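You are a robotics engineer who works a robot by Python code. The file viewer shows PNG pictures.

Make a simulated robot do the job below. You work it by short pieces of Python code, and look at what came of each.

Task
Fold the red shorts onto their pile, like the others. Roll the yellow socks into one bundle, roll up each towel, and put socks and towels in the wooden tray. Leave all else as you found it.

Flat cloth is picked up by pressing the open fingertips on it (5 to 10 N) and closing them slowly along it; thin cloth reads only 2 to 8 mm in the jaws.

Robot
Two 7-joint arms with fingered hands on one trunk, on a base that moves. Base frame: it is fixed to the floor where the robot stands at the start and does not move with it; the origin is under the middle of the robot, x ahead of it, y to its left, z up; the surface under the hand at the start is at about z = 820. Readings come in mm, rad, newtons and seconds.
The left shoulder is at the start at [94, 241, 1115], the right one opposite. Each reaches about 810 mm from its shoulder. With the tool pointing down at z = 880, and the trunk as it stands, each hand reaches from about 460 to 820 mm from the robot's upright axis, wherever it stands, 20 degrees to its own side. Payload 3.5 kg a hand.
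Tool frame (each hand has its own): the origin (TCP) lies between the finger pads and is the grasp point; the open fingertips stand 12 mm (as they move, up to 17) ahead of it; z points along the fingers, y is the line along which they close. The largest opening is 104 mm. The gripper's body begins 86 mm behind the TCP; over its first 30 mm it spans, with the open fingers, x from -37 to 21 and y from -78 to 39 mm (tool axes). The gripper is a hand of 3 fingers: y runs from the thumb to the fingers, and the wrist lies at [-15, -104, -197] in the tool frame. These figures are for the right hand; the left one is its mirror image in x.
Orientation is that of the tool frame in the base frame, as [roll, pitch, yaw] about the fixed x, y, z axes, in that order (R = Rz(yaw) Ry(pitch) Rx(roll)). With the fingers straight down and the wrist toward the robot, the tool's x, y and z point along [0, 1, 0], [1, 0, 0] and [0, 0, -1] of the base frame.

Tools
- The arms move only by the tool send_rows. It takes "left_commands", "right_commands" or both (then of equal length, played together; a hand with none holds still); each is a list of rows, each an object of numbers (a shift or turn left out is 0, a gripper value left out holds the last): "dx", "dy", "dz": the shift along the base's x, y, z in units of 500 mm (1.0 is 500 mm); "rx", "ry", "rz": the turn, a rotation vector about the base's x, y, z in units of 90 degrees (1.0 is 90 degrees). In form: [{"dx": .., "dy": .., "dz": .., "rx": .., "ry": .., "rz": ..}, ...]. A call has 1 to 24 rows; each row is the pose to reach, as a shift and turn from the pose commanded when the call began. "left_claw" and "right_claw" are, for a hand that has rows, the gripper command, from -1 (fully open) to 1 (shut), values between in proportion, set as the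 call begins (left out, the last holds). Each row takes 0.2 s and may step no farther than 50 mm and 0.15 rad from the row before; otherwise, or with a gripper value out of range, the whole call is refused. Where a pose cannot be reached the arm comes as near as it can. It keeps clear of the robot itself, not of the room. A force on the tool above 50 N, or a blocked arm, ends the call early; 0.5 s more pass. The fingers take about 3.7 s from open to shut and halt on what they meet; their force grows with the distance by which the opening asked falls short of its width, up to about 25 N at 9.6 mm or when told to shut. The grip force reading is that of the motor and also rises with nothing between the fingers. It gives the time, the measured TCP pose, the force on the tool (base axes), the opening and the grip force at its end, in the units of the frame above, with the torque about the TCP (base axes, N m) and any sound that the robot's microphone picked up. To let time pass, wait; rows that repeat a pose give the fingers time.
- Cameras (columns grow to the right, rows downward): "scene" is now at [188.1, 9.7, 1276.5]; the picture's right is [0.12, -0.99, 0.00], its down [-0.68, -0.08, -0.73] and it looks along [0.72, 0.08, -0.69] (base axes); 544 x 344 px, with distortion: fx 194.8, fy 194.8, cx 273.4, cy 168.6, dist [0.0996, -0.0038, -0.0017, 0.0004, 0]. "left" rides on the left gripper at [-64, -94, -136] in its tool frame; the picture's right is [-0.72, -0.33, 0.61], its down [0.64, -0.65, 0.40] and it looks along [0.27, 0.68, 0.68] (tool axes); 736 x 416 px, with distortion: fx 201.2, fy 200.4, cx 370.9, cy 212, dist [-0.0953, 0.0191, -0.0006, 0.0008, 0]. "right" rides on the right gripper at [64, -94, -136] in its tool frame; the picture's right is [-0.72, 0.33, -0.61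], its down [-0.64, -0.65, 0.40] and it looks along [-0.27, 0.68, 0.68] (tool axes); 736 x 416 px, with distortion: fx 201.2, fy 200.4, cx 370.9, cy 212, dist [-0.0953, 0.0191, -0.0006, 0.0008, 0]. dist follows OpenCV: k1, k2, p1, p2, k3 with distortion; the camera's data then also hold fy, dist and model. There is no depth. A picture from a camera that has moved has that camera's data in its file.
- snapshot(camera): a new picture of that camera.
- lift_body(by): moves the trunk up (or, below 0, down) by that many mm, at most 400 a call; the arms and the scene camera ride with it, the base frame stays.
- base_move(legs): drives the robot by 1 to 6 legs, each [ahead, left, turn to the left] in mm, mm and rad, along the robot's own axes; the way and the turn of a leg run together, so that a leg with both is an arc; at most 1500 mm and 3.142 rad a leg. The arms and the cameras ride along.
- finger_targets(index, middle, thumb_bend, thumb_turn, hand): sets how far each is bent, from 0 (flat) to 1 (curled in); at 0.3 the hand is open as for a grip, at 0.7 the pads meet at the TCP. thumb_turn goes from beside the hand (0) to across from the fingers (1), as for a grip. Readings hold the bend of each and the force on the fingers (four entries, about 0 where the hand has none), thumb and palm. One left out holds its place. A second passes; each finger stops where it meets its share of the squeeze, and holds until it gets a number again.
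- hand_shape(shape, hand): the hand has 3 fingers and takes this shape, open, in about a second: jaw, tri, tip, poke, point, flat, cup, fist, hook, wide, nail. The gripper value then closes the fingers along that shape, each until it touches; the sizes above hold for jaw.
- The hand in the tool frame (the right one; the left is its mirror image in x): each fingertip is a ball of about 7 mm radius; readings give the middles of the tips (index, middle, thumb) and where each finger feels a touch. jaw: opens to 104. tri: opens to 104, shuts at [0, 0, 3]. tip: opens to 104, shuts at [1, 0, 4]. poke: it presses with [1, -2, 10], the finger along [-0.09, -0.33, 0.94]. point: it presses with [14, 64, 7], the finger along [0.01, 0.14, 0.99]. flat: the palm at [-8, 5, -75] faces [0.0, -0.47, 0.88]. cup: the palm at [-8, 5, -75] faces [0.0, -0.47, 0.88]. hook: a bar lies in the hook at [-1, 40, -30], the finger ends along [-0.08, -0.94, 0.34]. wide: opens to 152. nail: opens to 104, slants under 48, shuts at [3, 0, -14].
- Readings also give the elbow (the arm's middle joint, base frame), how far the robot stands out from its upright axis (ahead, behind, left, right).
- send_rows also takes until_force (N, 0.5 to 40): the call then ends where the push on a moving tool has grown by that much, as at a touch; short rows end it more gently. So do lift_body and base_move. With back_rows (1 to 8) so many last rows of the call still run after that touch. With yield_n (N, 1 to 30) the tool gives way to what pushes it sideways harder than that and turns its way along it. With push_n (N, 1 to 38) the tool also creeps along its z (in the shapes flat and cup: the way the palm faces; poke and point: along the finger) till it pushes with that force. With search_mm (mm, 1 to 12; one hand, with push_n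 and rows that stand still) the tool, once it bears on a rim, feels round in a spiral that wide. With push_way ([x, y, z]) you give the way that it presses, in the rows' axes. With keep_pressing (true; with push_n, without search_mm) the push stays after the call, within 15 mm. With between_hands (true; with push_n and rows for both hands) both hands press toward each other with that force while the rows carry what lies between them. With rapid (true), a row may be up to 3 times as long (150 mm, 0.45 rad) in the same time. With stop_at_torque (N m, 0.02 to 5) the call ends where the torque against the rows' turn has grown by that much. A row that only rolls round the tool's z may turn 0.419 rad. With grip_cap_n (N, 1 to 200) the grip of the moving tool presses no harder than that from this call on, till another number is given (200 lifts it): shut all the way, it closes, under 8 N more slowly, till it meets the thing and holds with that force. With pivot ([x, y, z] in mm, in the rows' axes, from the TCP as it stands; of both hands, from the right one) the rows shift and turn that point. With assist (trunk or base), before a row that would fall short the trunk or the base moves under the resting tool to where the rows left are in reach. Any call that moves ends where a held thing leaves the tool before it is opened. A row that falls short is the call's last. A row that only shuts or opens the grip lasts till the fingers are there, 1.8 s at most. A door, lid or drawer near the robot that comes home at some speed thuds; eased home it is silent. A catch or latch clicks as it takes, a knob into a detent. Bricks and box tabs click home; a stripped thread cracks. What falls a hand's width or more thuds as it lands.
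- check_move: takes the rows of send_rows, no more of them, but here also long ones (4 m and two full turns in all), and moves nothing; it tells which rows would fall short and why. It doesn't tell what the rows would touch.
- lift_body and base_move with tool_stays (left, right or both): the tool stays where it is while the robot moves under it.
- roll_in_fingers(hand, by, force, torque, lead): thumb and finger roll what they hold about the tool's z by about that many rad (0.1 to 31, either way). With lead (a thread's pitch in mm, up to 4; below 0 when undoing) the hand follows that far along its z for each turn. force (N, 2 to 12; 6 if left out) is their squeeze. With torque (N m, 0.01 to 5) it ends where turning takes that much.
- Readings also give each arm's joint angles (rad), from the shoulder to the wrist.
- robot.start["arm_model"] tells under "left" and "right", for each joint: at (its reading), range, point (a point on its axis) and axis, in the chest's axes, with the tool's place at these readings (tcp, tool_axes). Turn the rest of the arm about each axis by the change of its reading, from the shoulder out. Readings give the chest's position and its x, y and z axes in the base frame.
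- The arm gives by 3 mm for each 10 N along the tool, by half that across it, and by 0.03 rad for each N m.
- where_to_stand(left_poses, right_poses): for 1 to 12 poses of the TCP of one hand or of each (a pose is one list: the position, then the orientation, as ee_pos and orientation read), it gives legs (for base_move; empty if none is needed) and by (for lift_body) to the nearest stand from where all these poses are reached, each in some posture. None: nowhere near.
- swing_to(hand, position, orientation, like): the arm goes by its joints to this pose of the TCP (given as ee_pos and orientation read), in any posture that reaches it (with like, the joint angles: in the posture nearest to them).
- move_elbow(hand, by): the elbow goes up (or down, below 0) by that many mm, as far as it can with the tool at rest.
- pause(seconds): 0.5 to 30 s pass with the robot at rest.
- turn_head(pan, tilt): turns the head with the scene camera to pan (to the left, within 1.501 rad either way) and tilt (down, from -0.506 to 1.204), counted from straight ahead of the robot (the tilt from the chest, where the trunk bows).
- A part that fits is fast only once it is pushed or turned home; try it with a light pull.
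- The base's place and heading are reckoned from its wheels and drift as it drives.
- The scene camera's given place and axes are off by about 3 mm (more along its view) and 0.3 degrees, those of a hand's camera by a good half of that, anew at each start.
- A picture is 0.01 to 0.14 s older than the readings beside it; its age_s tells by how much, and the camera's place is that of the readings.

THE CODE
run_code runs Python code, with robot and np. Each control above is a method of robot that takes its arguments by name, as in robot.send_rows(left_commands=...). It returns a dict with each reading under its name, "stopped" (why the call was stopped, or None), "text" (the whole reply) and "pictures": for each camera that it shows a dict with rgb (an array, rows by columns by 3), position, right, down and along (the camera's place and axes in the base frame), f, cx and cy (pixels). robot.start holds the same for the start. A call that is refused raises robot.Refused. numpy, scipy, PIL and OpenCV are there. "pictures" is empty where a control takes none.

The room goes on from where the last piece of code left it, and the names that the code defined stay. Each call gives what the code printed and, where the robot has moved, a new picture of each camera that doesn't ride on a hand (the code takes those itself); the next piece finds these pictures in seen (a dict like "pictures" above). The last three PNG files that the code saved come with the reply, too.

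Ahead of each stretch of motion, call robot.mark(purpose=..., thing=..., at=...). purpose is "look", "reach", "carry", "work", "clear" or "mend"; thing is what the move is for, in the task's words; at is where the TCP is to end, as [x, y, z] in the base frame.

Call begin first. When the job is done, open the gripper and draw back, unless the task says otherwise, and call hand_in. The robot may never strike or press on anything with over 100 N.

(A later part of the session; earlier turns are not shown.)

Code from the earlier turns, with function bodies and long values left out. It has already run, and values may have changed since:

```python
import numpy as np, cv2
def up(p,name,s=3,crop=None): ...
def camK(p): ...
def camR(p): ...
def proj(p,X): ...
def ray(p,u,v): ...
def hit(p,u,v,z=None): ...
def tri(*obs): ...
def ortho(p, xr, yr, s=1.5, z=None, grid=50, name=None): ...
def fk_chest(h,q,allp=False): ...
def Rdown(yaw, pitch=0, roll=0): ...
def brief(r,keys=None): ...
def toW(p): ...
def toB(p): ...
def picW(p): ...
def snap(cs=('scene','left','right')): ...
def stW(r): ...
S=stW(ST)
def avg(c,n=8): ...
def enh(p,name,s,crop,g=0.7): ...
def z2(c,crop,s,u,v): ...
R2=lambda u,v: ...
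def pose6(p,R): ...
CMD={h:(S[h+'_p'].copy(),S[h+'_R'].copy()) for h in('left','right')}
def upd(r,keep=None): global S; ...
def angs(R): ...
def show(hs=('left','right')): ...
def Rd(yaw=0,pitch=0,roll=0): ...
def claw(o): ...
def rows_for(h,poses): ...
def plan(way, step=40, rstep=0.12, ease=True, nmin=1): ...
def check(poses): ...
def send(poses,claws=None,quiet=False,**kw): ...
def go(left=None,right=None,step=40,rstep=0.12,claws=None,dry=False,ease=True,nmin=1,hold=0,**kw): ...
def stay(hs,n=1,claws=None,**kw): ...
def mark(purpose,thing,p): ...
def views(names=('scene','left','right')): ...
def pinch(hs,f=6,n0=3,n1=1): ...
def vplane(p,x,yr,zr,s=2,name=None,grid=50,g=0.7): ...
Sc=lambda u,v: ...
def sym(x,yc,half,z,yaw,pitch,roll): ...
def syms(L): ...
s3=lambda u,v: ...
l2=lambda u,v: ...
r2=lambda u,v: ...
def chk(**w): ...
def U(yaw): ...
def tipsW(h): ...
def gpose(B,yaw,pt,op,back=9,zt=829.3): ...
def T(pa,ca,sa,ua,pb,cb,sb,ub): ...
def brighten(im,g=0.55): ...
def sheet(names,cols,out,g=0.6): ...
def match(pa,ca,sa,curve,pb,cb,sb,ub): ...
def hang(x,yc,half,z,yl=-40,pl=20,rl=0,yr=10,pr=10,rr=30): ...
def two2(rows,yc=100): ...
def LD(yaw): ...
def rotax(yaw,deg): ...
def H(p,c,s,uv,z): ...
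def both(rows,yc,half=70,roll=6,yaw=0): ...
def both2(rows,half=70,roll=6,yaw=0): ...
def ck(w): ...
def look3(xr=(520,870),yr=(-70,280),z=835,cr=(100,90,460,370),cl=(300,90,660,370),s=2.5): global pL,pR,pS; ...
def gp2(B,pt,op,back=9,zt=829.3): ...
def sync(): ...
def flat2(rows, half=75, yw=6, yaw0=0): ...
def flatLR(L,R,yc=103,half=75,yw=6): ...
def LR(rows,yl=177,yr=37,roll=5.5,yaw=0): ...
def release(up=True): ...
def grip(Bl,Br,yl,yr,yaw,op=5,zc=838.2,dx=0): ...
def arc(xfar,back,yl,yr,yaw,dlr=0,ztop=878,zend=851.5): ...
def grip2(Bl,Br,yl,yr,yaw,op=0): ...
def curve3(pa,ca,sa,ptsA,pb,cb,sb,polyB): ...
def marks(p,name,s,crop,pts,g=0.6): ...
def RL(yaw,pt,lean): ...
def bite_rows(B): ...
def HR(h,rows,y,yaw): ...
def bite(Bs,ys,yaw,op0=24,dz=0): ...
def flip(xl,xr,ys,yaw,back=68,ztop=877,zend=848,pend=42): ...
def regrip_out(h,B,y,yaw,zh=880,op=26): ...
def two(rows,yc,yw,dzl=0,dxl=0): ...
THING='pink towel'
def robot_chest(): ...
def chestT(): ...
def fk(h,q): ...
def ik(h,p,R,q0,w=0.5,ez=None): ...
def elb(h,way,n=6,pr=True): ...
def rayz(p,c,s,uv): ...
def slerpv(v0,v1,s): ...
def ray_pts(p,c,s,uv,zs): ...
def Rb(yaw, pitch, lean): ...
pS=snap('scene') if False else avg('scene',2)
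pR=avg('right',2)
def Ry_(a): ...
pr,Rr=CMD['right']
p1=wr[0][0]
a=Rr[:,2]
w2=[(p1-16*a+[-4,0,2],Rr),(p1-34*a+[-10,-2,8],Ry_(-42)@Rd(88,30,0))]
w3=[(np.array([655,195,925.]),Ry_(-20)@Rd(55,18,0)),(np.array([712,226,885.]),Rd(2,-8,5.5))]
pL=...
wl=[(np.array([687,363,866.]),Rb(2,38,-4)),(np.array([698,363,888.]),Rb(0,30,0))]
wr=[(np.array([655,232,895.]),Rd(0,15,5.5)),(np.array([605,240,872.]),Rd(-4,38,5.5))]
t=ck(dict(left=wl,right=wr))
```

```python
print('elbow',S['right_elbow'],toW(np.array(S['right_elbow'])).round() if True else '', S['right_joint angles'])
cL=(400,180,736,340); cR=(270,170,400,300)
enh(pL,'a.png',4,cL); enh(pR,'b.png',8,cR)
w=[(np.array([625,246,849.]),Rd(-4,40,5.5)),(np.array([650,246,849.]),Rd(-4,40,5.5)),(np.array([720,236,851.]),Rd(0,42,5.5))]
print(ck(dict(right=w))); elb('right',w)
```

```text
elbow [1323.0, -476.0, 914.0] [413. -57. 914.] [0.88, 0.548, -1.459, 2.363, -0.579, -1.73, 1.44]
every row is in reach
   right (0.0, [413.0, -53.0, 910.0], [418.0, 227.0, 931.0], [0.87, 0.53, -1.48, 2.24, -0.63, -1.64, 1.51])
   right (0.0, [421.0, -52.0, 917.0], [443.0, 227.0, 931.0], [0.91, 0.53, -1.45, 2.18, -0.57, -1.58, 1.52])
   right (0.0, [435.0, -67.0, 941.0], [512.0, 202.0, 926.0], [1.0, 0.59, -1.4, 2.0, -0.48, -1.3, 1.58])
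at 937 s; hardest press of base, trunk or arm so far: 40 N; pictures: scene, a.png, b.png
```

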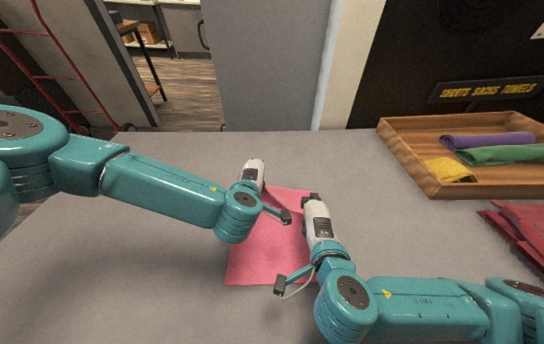

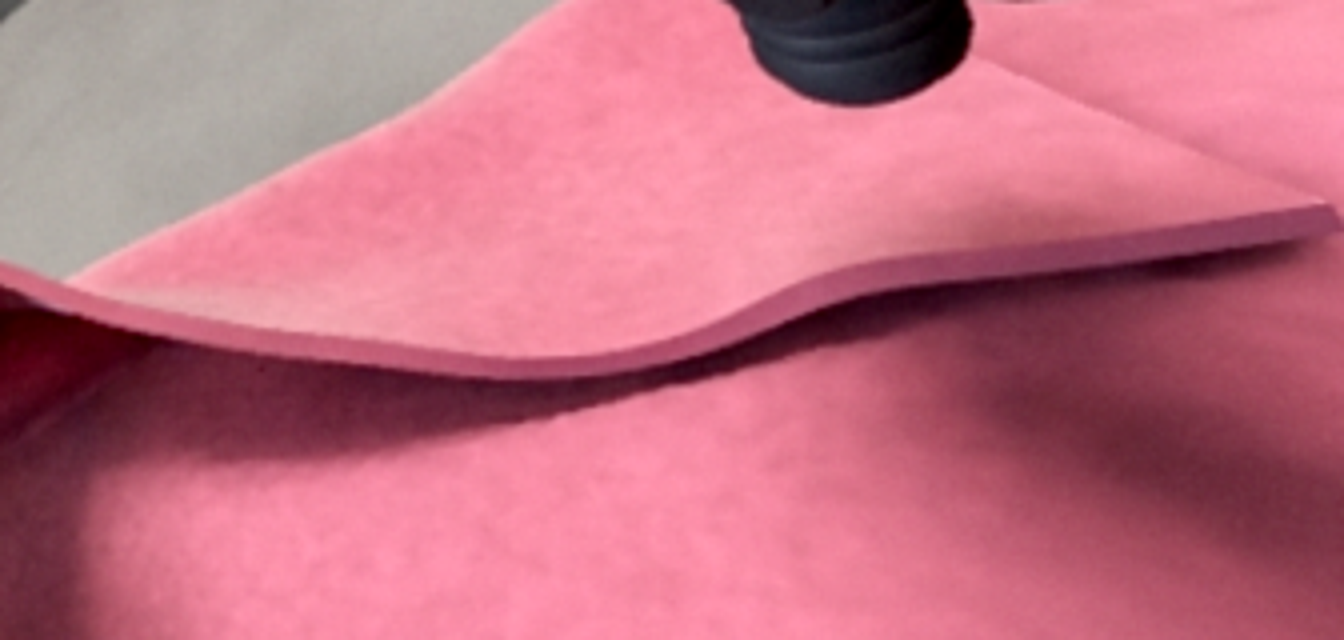

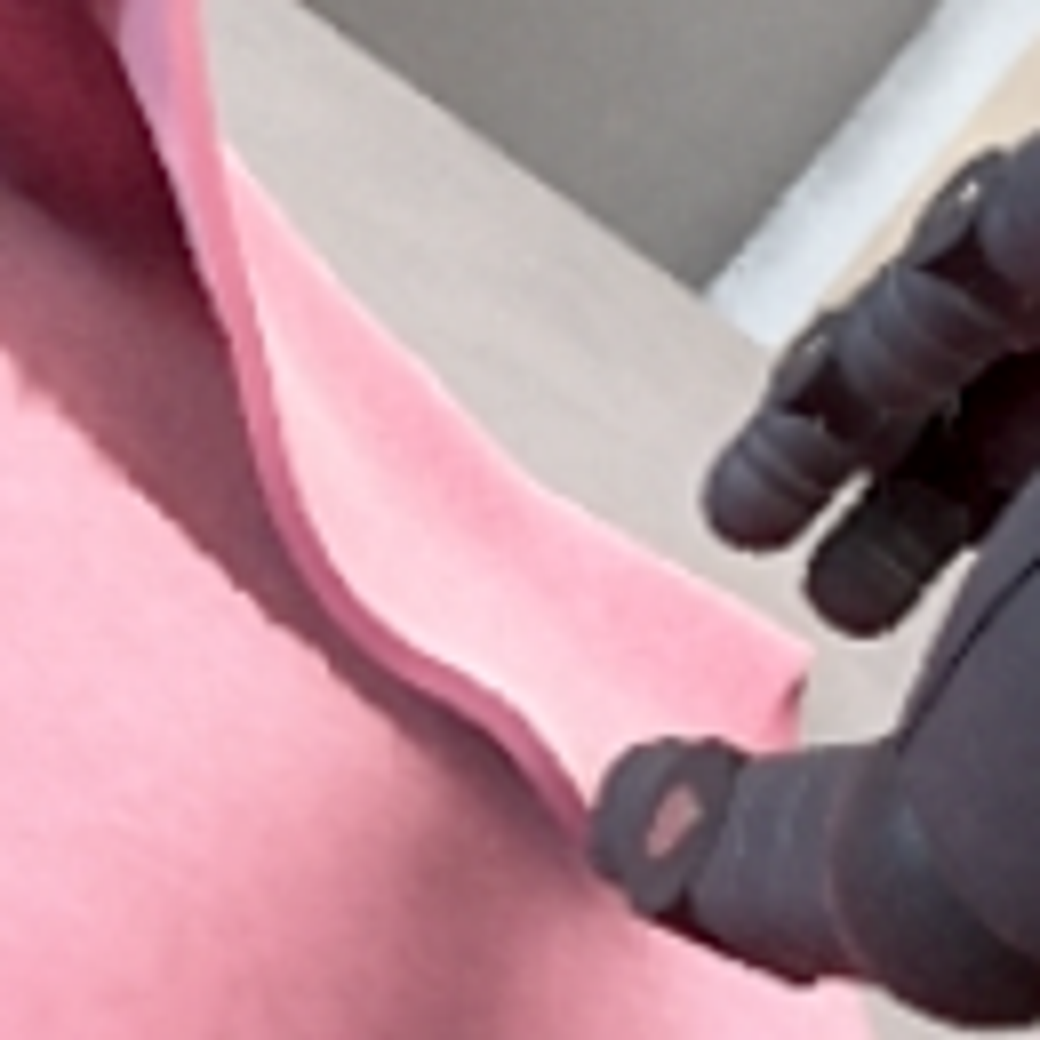

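```python
polyR=[(185,200),(225,340),(262,480),(300,570),(350,640),(400,678),(450,708),(490,735),(530,780),(570,835),(620,890)]
curve3(pL,cL,4,[(300,360),(500,380),(600,374),(700,354),(800,313),(870,292),(950,282),(1050,270)],pR,cR,8,polyR)
print(ray_pts(pL,cL,4,(1330,232),[826,828]), tipsW('right').round())
```

```text
(300, 360) [216. 308.] (array([660.2, 308.9, 849.7]), [0.1, 0.1])
(500, 380) [278. 517.] (array([647.4, 286.5, 835.4]), [0.0, 0.0])
(600, 374) [326. 606.] (array([642.3, 275. , 831. ]), [0.0, 0.0])
(700, 354) [392. 672.] (array([636.7, 263.8, 830.9]), [0.0, 0.0])
(800, 313) [474. 724.] (array([632.9, 252.2, 832.7]), [0.0, 0.0])
(870, 292) [516. 765.] (array([631.1, 244.9, 832. ]), [0.0, 0.0])
(950, 282) [550. 807.] (array([628.1, 238.8, 830.9]), [0.0, 0.0])
(1050, 270) [587. 853.] (array([625.2, 232.1, 829.7]), [0.0, 0.0])
[array([621., 217., 826.]), array([620., 218., 828.])] [[623. 245. 881.]
 [623. 228. 880.]
 [590. 241. 855.]]
at 937 s; hardest press of base, trunk or arm so far: 40 N; pictures: none, as the robot has not moved
```

```python
sync()
R=Rd(-6,40,5.5)
w=[(np.array([622,249,854.]),R),(np.array([633,249,849.3]),R),(np.array([648,248,849.0]),R),(np.array([660,247,849.5]),R)]
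mark('mend',THING,w[-1][0])
go(right=w,step=8)
print(tipsW('right').round(1), toW(np.array(S['right_elbow'])).round())
pL=avg('left',3); pR=avg('right',3)
enh(pL,'a.png',4,(400,120,736,340)); enh(pR,'b.png',7,(270,170,420,310))
```

```text
t 939.1 stopped None base [1.4492e+02 3.0904e+02 2.0000e-02] chest [ 213.  313. 1128.] {}
  right [660.8 246.7 850. ] ypr [-6. 40.  6.] F [ 1.6 -0.5  1.4] open 27.7 grip 0.1 ff [0.0, 0.1, 0.0, 0.1, 0.0, 0.0]
  >> right joints allow a turn about the tool's z of: [0.524, -2.094]
  >> hardest press of base, trunk or arm so far: 40 N
  >> stops so far: 1
[[678.9 251.3 860.3]
 [678.  234.5 859.2]
 [646.3 248.4 834. ]] [427. -43. 918.]
left noise 9.22920477111204
right noise 4.966986308528428
at 939 s; hardest press of base, trunk or arm so far: 40 N; pictures: scene, a.png, b.png
```

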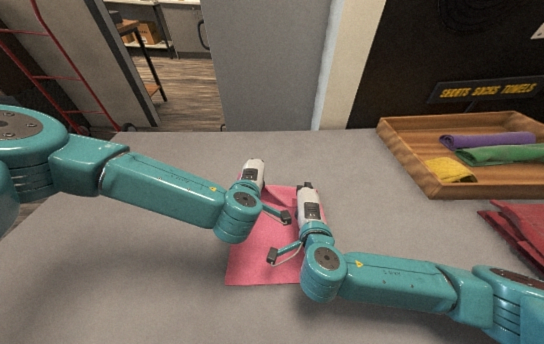

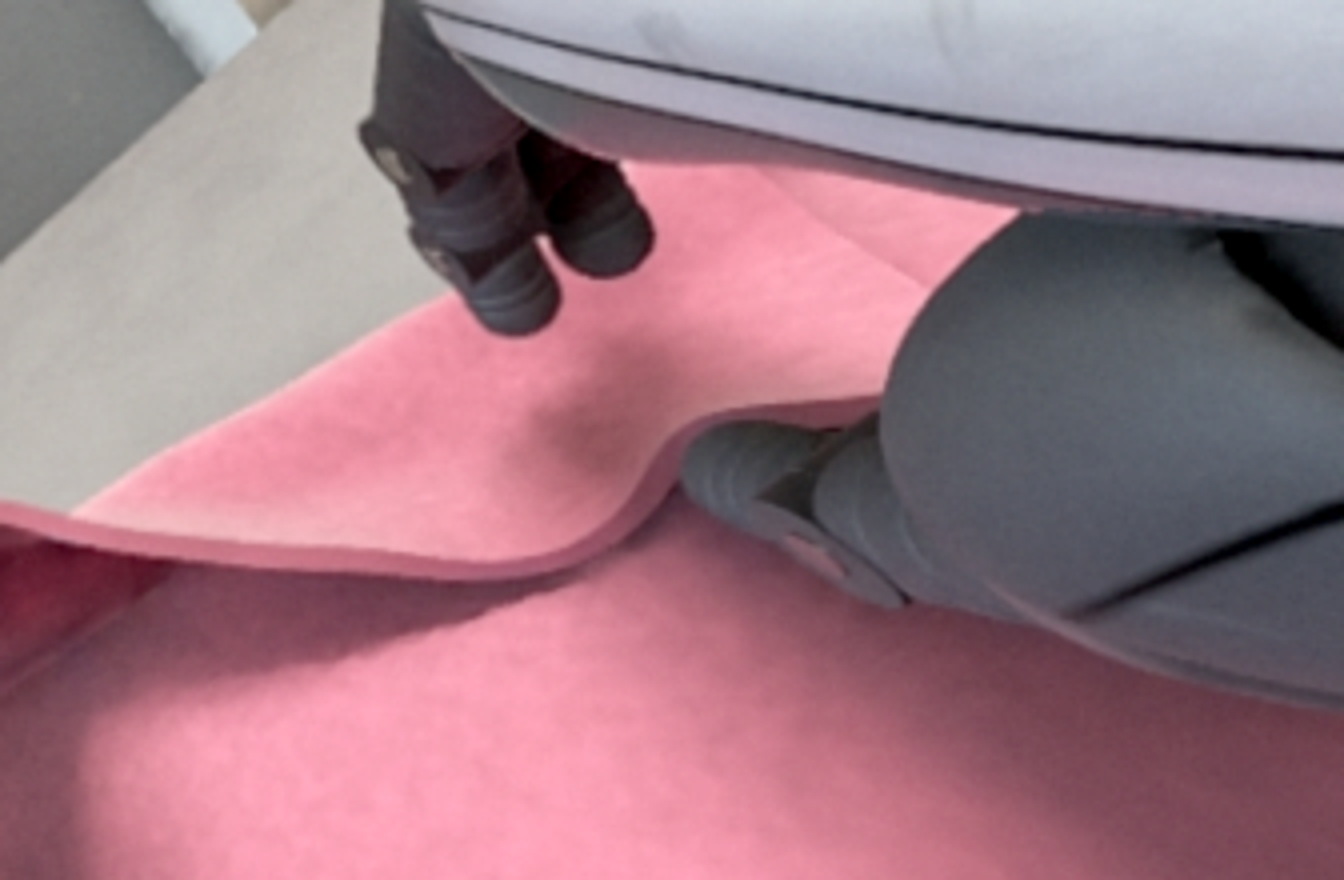

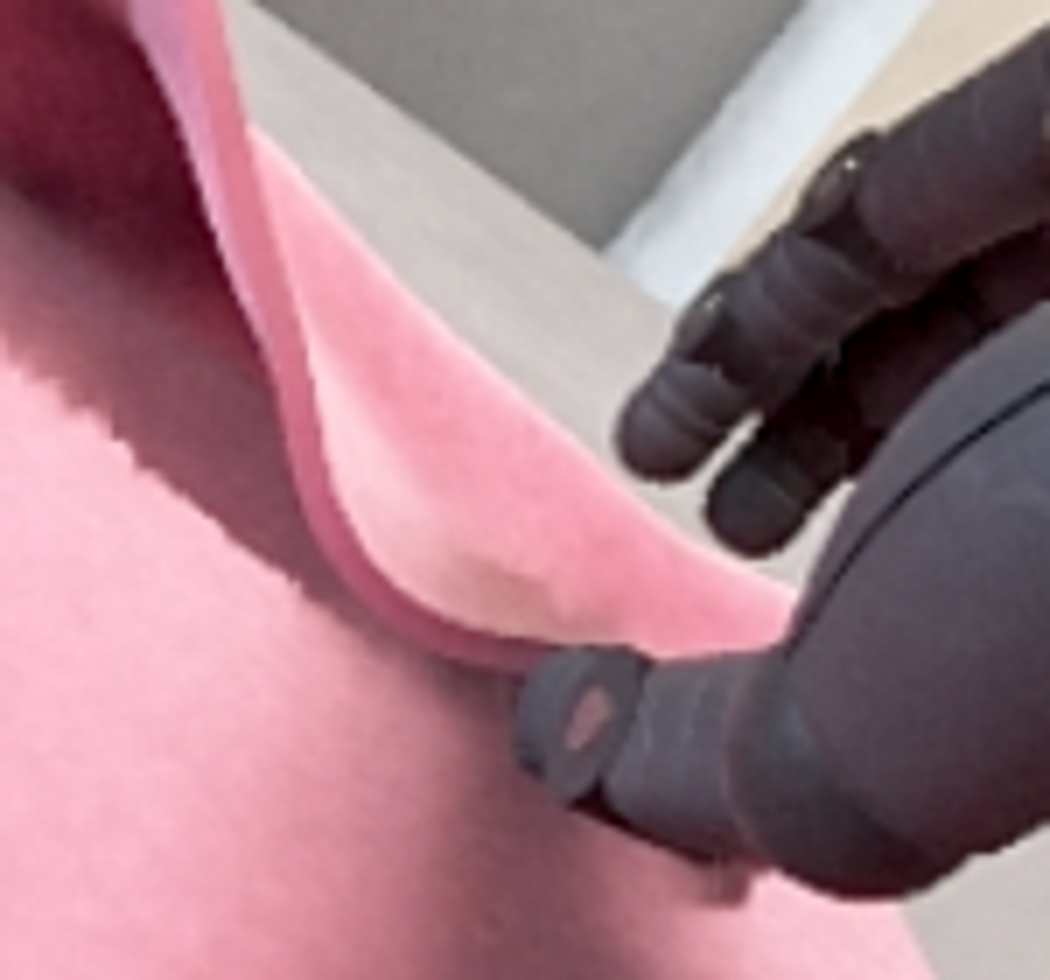

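```python
sync()
R=Rd(-3,40,5.5)
wr=[(np.array([680,243,849.]),R),(np.array([700,238,849.5]),R)]
wl=[(np.array([708,363,880.]),Rb(1,33,-2)),(np.array([714,364,866.]),Rb(2,38,-3))]
mark('work',THING,wr[-1][0])
go(left=wl,right=wr,step=8)
print(tipsW('right').round(1))
look3(xr=(560,820),yr=(120,480),z=835,cl=(340,90,700,370))
```

```text
t 940.9 stopped None base [1.4492e+02 3.0904e+02 2.0000e-02] chest [ 213.  313. 1128.] {}
  left [713.9 363.9 866. ] ypr [ 4. 38. -3.] F [-0.3 -0.8 -1.6] open 0.0 grip 24.7 ff [0.0, 0.1, 0.1, 0.0, 0.0, 0.0]
  right [699.9 238.2 849.7] ypr [-3. 40.  5.] F [ 1.1 -1.1  1.5] open 27.7 grip 0.2 ff [0.0, 0.0, 0.0, 0.0, 0.1, 0.1]
  >> left joints allow a turn about the tool's z of: [6.283, -1.222]
  >> right joints allow a turn about the tool's z of: [0.175, -1.92]
  >> hardest press of base, trunk or arm so far: 40 N
  >> stops so far: 1
[[717.6 244.  860.1]
 [717.8 227.1 859.1]
 [685.6 239.  833.6]]
right noise 3.0475445495401337
left noise 5.005062447742475
scene noise 2.4416289044687645
at 941 s; hardest press of base, trunk or arm so far: 40 N; pictures: scene, o1.png, o2.png
```

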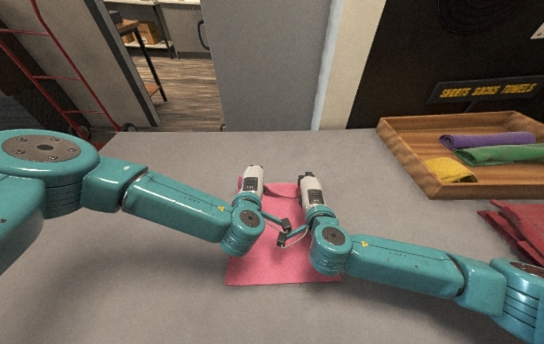

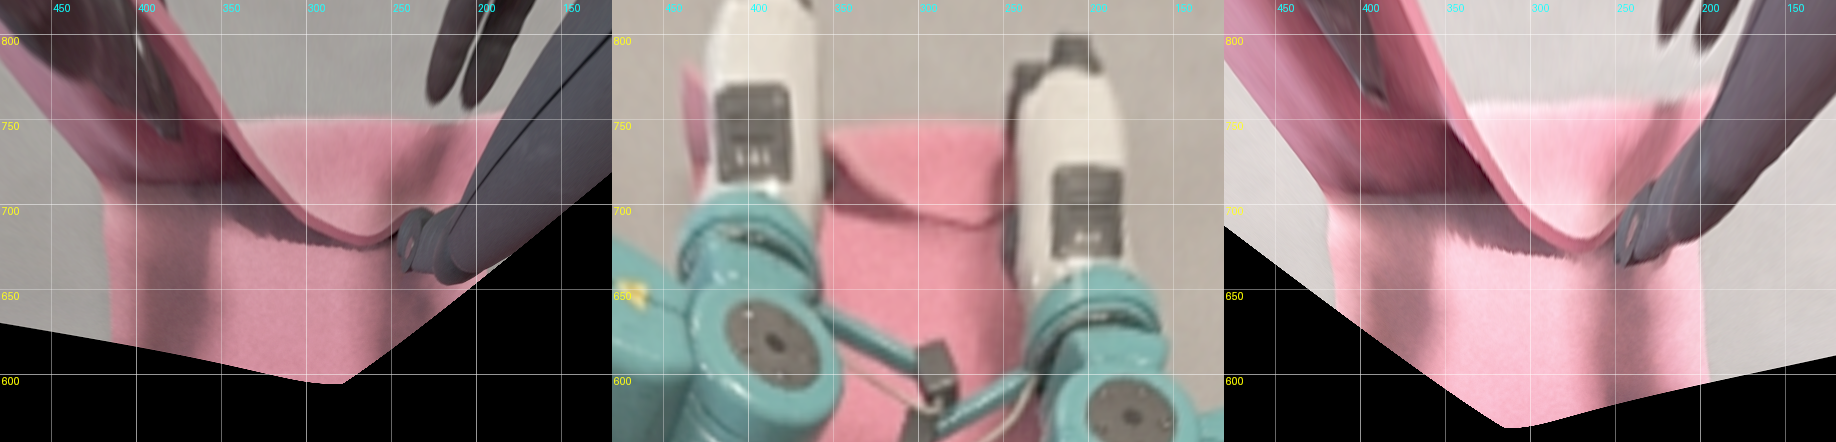

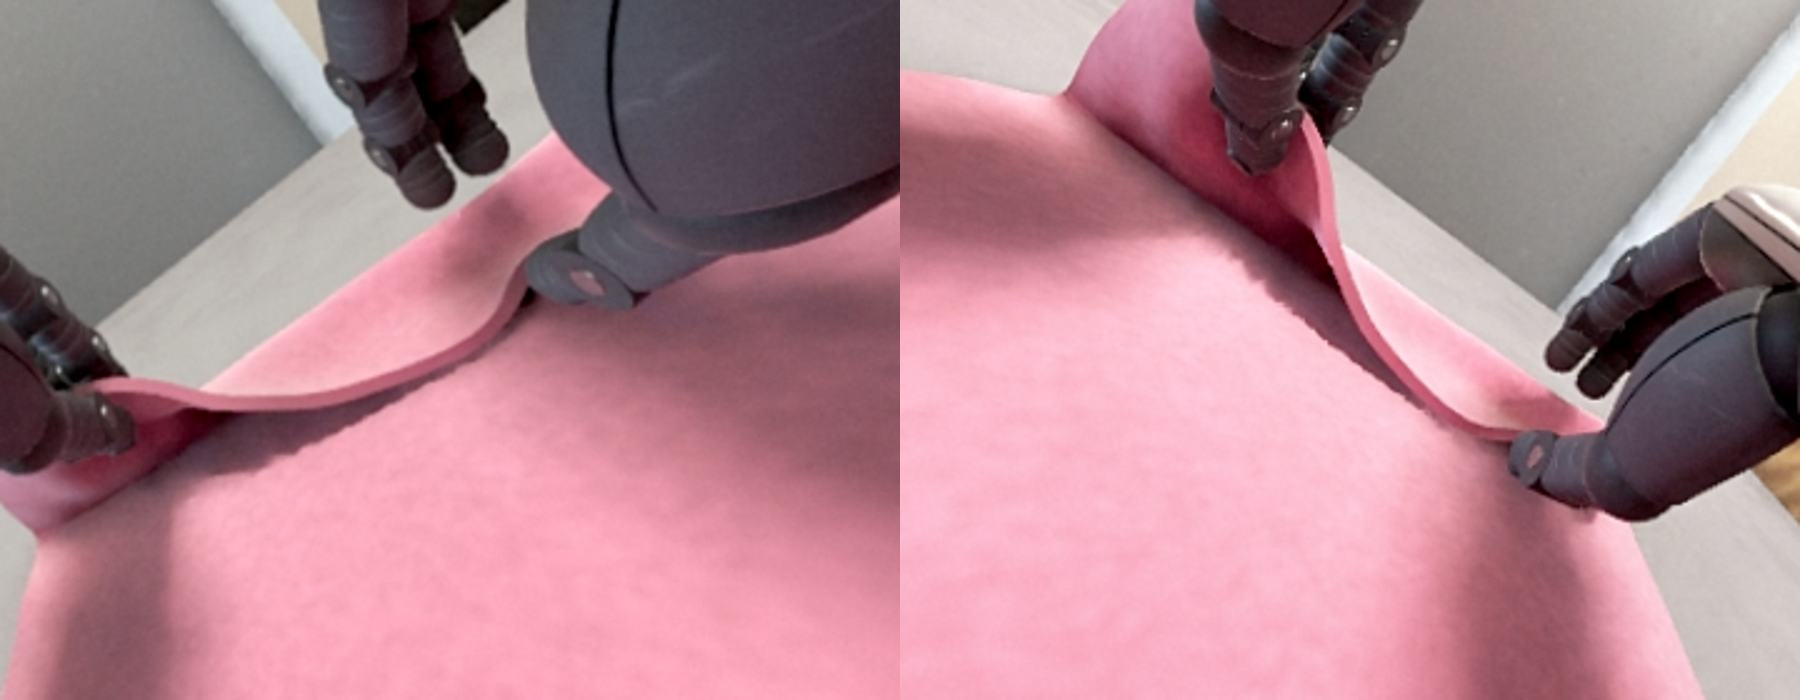

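```python
sync()
p,R=CMD['right']; pl,Rl=CMD['left']
wr=[(p+[-10,-2,5],R),(p+[-12,-6,24],Rd(0,32,5.5))]+HR('right',[(716,888,12),(739,876,-8)],232,2)
wl=[(pl+[0,1,-3],Rl),(pl+[-1,2,-6],Rl),(np.array([711,366,854.]),Rb(2,41,-4)),(np.array([709,366,851.]),Rb(2,42,-4))]
t=ck(dict(left=wl,right=wr)); print(t); elb('right',wr)
if 'short' not in t:
    mark('reach',THING,wr[-1][0])
    go(left=wl,right=wr,step=18,claws={'right':26})
    look3(xr=(560,820),yr=(120,480),z=835)
```

```text
every row is in reach
   right (0.0, [430.0, -62.0, 932.0], [483.0, 213.0, 936.0], [0.97, 0.57, -1.39, 2.1, -0.48, -1.45, 1.53])
   right (0.0, [441.0, -74.0, 954.0], [496.0, 198.0, 984.0], [1.04, 0.61, -1.31, 2.18, -0.2, -1.45, 1.43])
   right (0.0, [476.0, -61.0, 993.0], [575.0, 193.0, 1057.0], [1.22, 0.56, -1.15, 1.99, 0.41, -1.45, 1.22])
   right (0.0, [503.0, -23.0, 1015.0], [664.0, 195.0, 1084.0], [1.34, 0.43, -1.08, 1.6, 0.79, -1.51, 0.99])
t 943.2 stopped None base [1.4492e+02 3.0904e+02 2.0000e-02] chest [ 213.  313. 1127.] {}
  left [709.5 365.9 850.9] ypr [ 6. 42. -5.] F [-0.5 -0.8 -1.9] open 0.0 grip 25.3 ff [0.1, 0.0, 0.0, 0.0, 0.0, 0.0]
  right [739.1 232.3 875.9] ypr [ 2. -8.  6.] F [-0.1  0.4  0.2] open 27.5 grip 0.1 ff [0.0, 0.1, 0.1, 0.0, 0.0, 0.0]
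  >> left joints allow a turn about the tool's z of: [3.316, -1.047]
  >> right joints allow a turn about the tool's z of: [1.571, -1.745]
  >> hardest press of base, trunk or arm so far: 40 N
  >> stops so far: 1
right noise 2.8287651546822743
left noise 7.662897592670011
scene noise 2.4419495269037848
at 943 s; hardest press of base, trunk or arm so far: 40 N; pictures: scene, o1.png, o2.png
```

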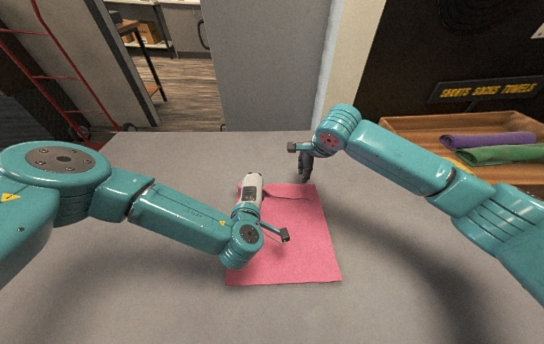

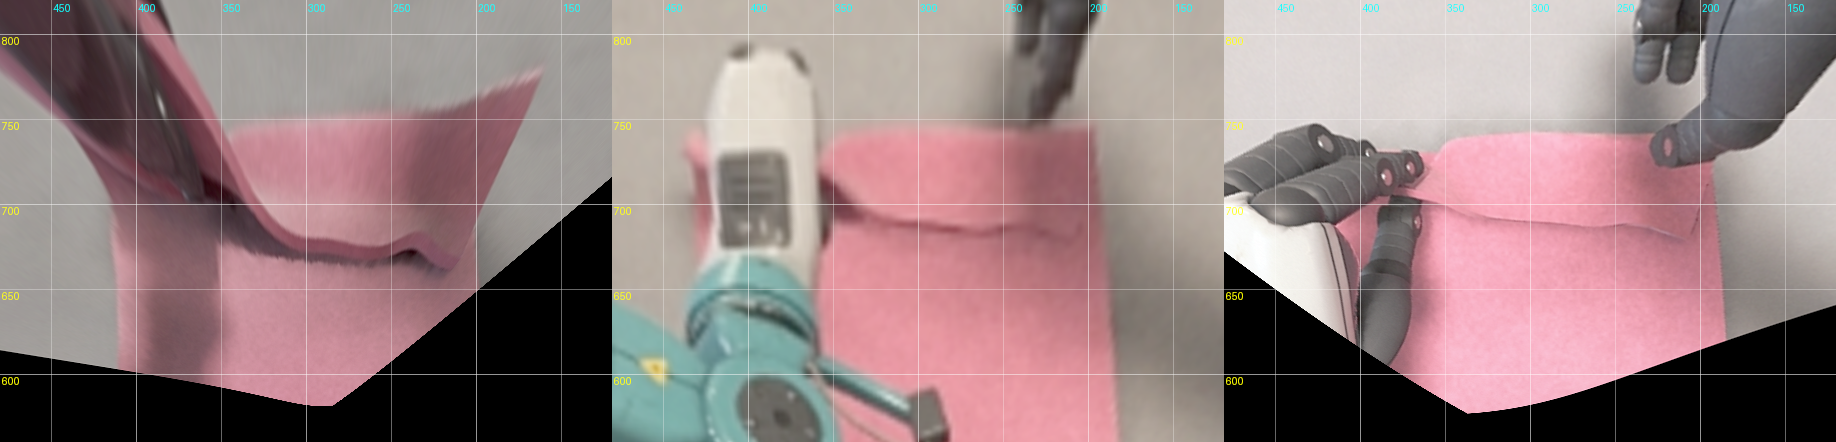

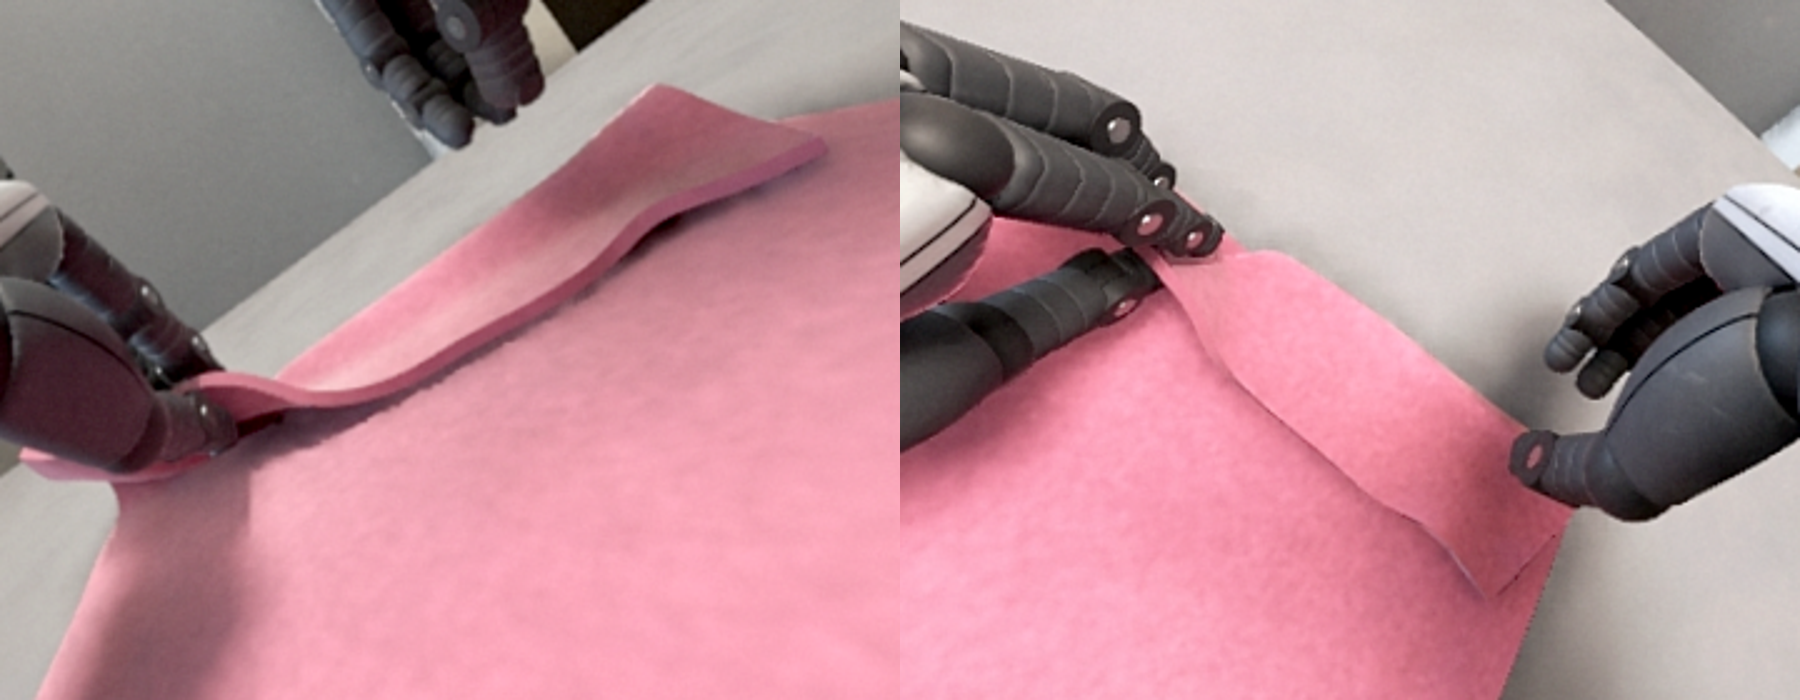

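```python
def bite2(h,B,y,yaw,op=26,dz=0):
    sync()
    w1=HR(h,[(B-6,853,-10),(B-7,837+dz,-12)],y,yaw); w2=HR(h,[(B-14.5,837+dz,-28)],y,yaw)
    t=ck({h:w1+w2})
    if 'short' in t: print(t); return
    mark('work',THING,w2[-1][0])
    go(**{h:w1},step=11,claws={h:op},quiet=True)
    print(S[h+'_p'].round(1),S[h+'_F'].round(1),S[h+'_finger forces'])
    go(**{h:w2},nmin=4,ease=False,hold=2,claws={h:0})
    print(h,S[h+'_fingertips'])
bite2('right',741,238,2)
look3(xr=(560,820),yr=(120,480),z=835)
```

```text
[733.5 238.1 836.6] [-0.2  0.1  0.8] [0.0, 0.4, 0.0, 0.0, 0.0, 0.0]
t 946.2 stopped None base [1.4492e+02 3.0904e+02 2.0000e-02] chest [ 213.  313. 1127.] {}
  right [726.5 237.7 837.5] ypr [  2. -28.   5.] F [0.1 0.2 0.6] open 0.0 grip 14.1 ff [0.0, 0.0, 0.0, 0.0, 0.1, 0.1]
  >> right joints allow a turn about the tool's z of: [1.047, -1.222]
  >> hardest press of base, trunk or arm so far: 40 N
  >> stops so far: 1
right [[7.2, 3.7, 5.3], [-11.3, 3.5, 4.8], [0.0, -13.2, 3.9]]
right noise 4.09712387646321
left noise 17.1542359078874
scene noise 2.4423698985408118
at 946 s; hardest press of base, trunk or arm so far: 40 N; pictures: scene, o1.png, o2.png
```

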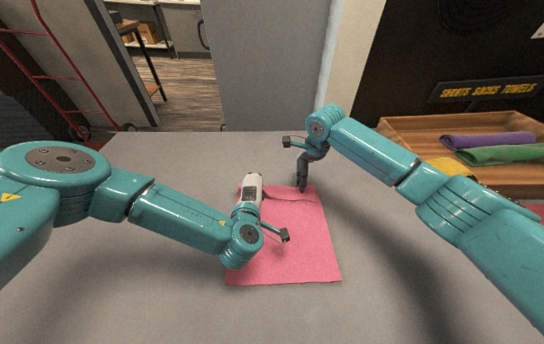

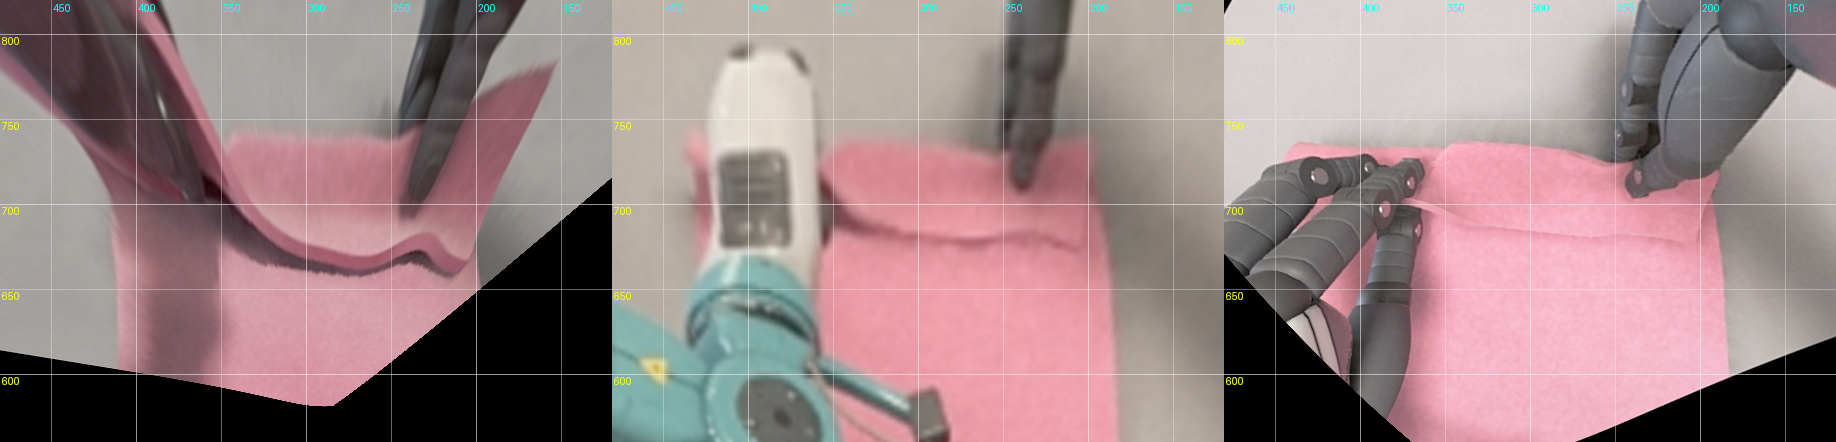

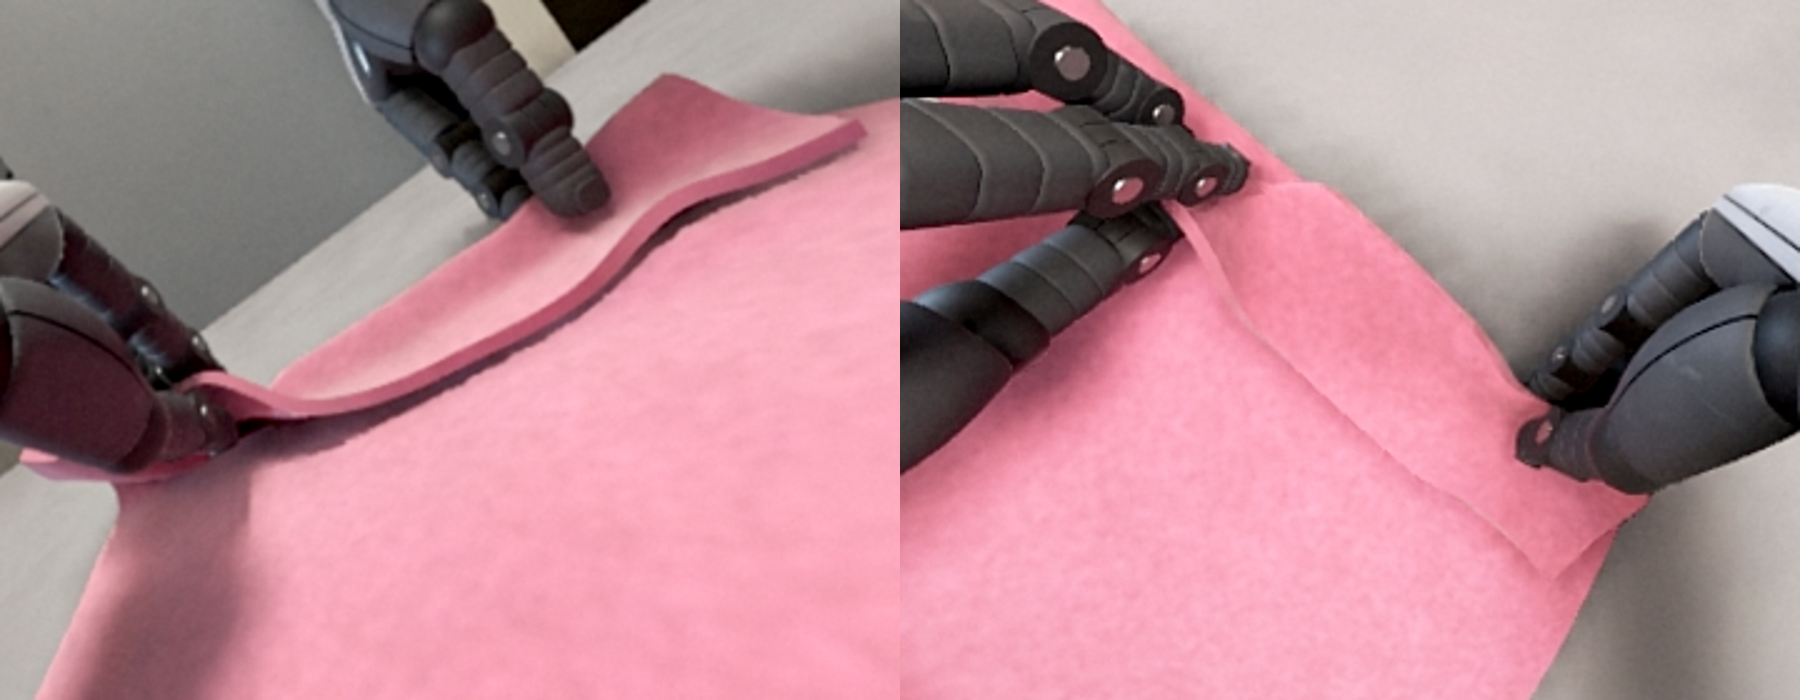

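```python
sync()
p,R=CMD['left']
mark('work',THING,p+[-8,0,-2])
go(left=[(p+[-8,0,-2],R)],nmin=1,quiet=True)
regrip_out('left',733,382,2,zh=876,op=26)
print(S['right_fingertips'])
look3(xr=(560,820),yr=(120,480),z=835)
```

```text
t 951.0 stopped None base [1.4482e+02 3.0903e+02 2.0000e-02] chest [ 213.  313. 1127.] {}
  left [726.1 382.5 876. ] ypr [ 2. -8. -5.] F [-0.3  0.1  0.8] open 26.4 grip 0.0 ff [0.0, 0.0, 0.0, 0.0, 0.0, 0.0]
  >> left joints allow a turn about the tool's z of: [1.92, -1.047]
  >> hardest press of base, trunk or arm so far: 40 N
  >> stops so far: 1
[[6.2, 2.8, 4.9], [-10.2, 3.2, 4.4], [-0.1, -12.1, 3.2]]
right noise 3.9275623606465997
left noise 8.906157460632665
scene noise 2.4289269123347013
at 951 s; hardest press of base, trunk or arm so far: 40 N; pictures: scene, o1.png, o2.png
```

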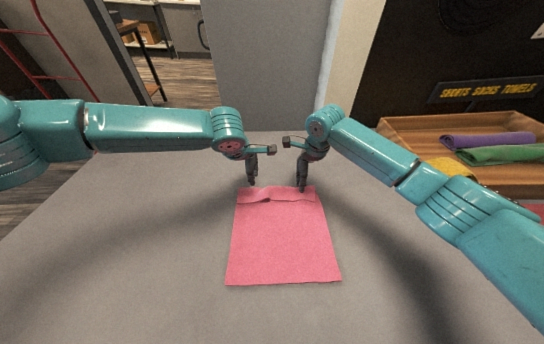

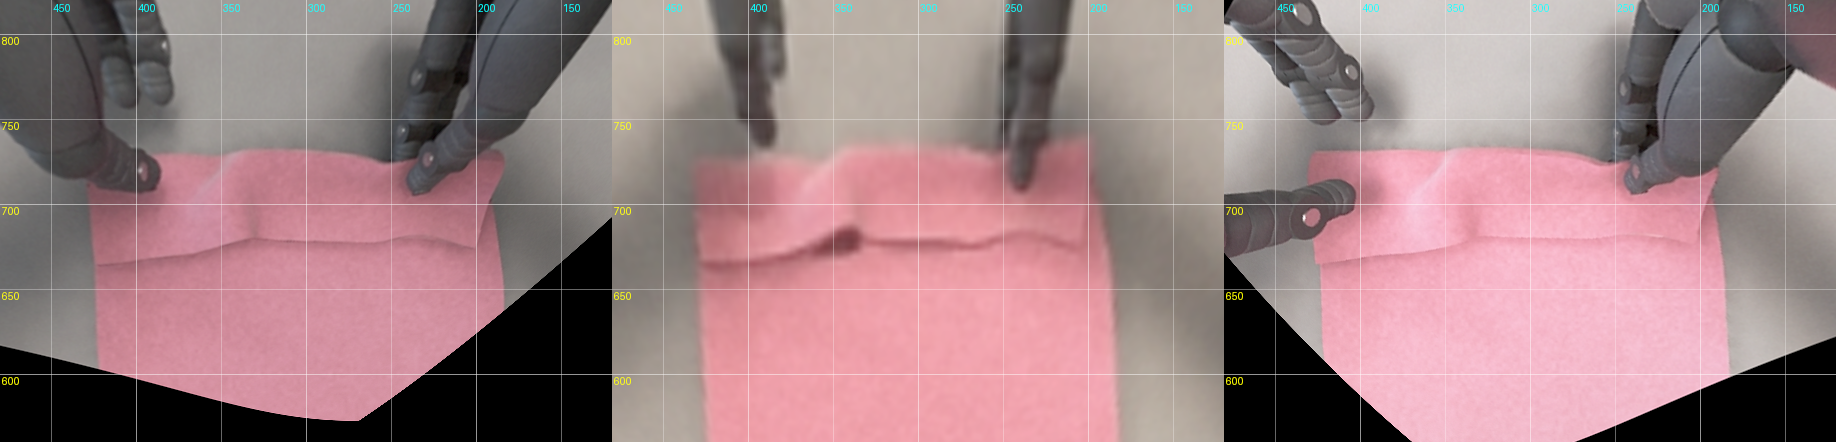

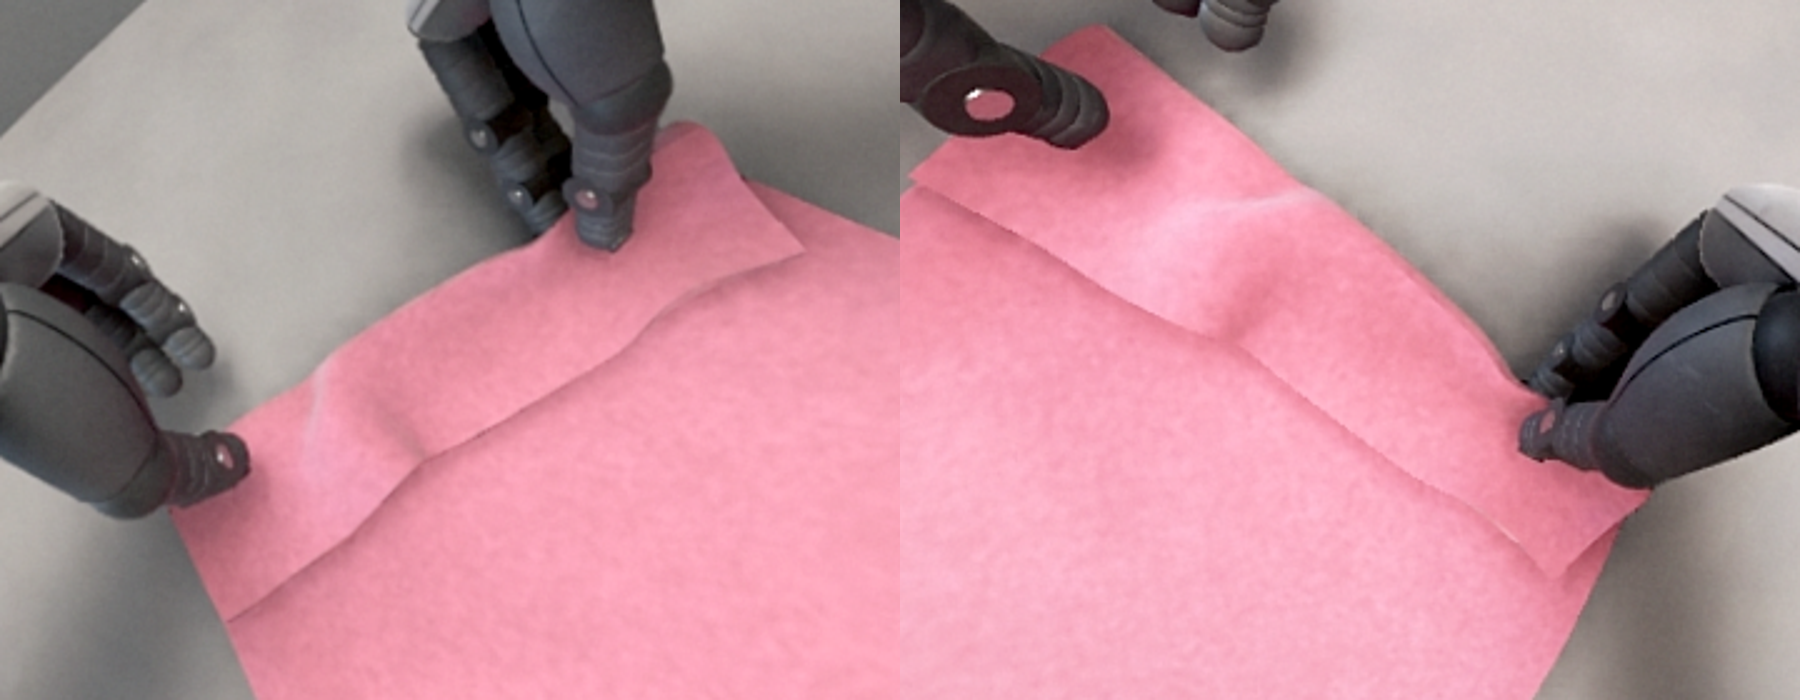

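```python
bite2('left',730,382,2,op=26,dz=0)
look3(xr=(560,820),yr=(120,480),z=835)
```

```text
[723.5 381.4 837.1] [ 0.2 -0.2  1.5] [0.0, 0.0, 0.0, 0.0, 0.1, 0.0]
t 953.9 stopped None base [1.4492e+02 3.0904e+02 2.0000e-02] chest [ 213.  313. 1127.] {}
  left [716.  381.8 837. ] ypr [  2. -28.  -5.] F [0.6 1.2 2.1] open 0.0 grip 24.5 ff [0.0, 0.0, 0.0, 0.0, 0.1, 0.0]
  >> left joints allow a turn about the tool's z of: [1.222, -0.873]
  >> hardest press of base, trunk or arm so far: 40 N
  >> stops so far: 1
left [[-6.6, 2.9, 4.3], [11.2, 2.4, 4.9], [0.1, -11.3, 4.0]]
right noise 5.382107023411371
left noise 5.356118702968227
scene noise 2.450825424646603
at 954 s; hardest press of base, trunk or arm so far: 40 N; pictures: scene, o1.png, o2.png
```

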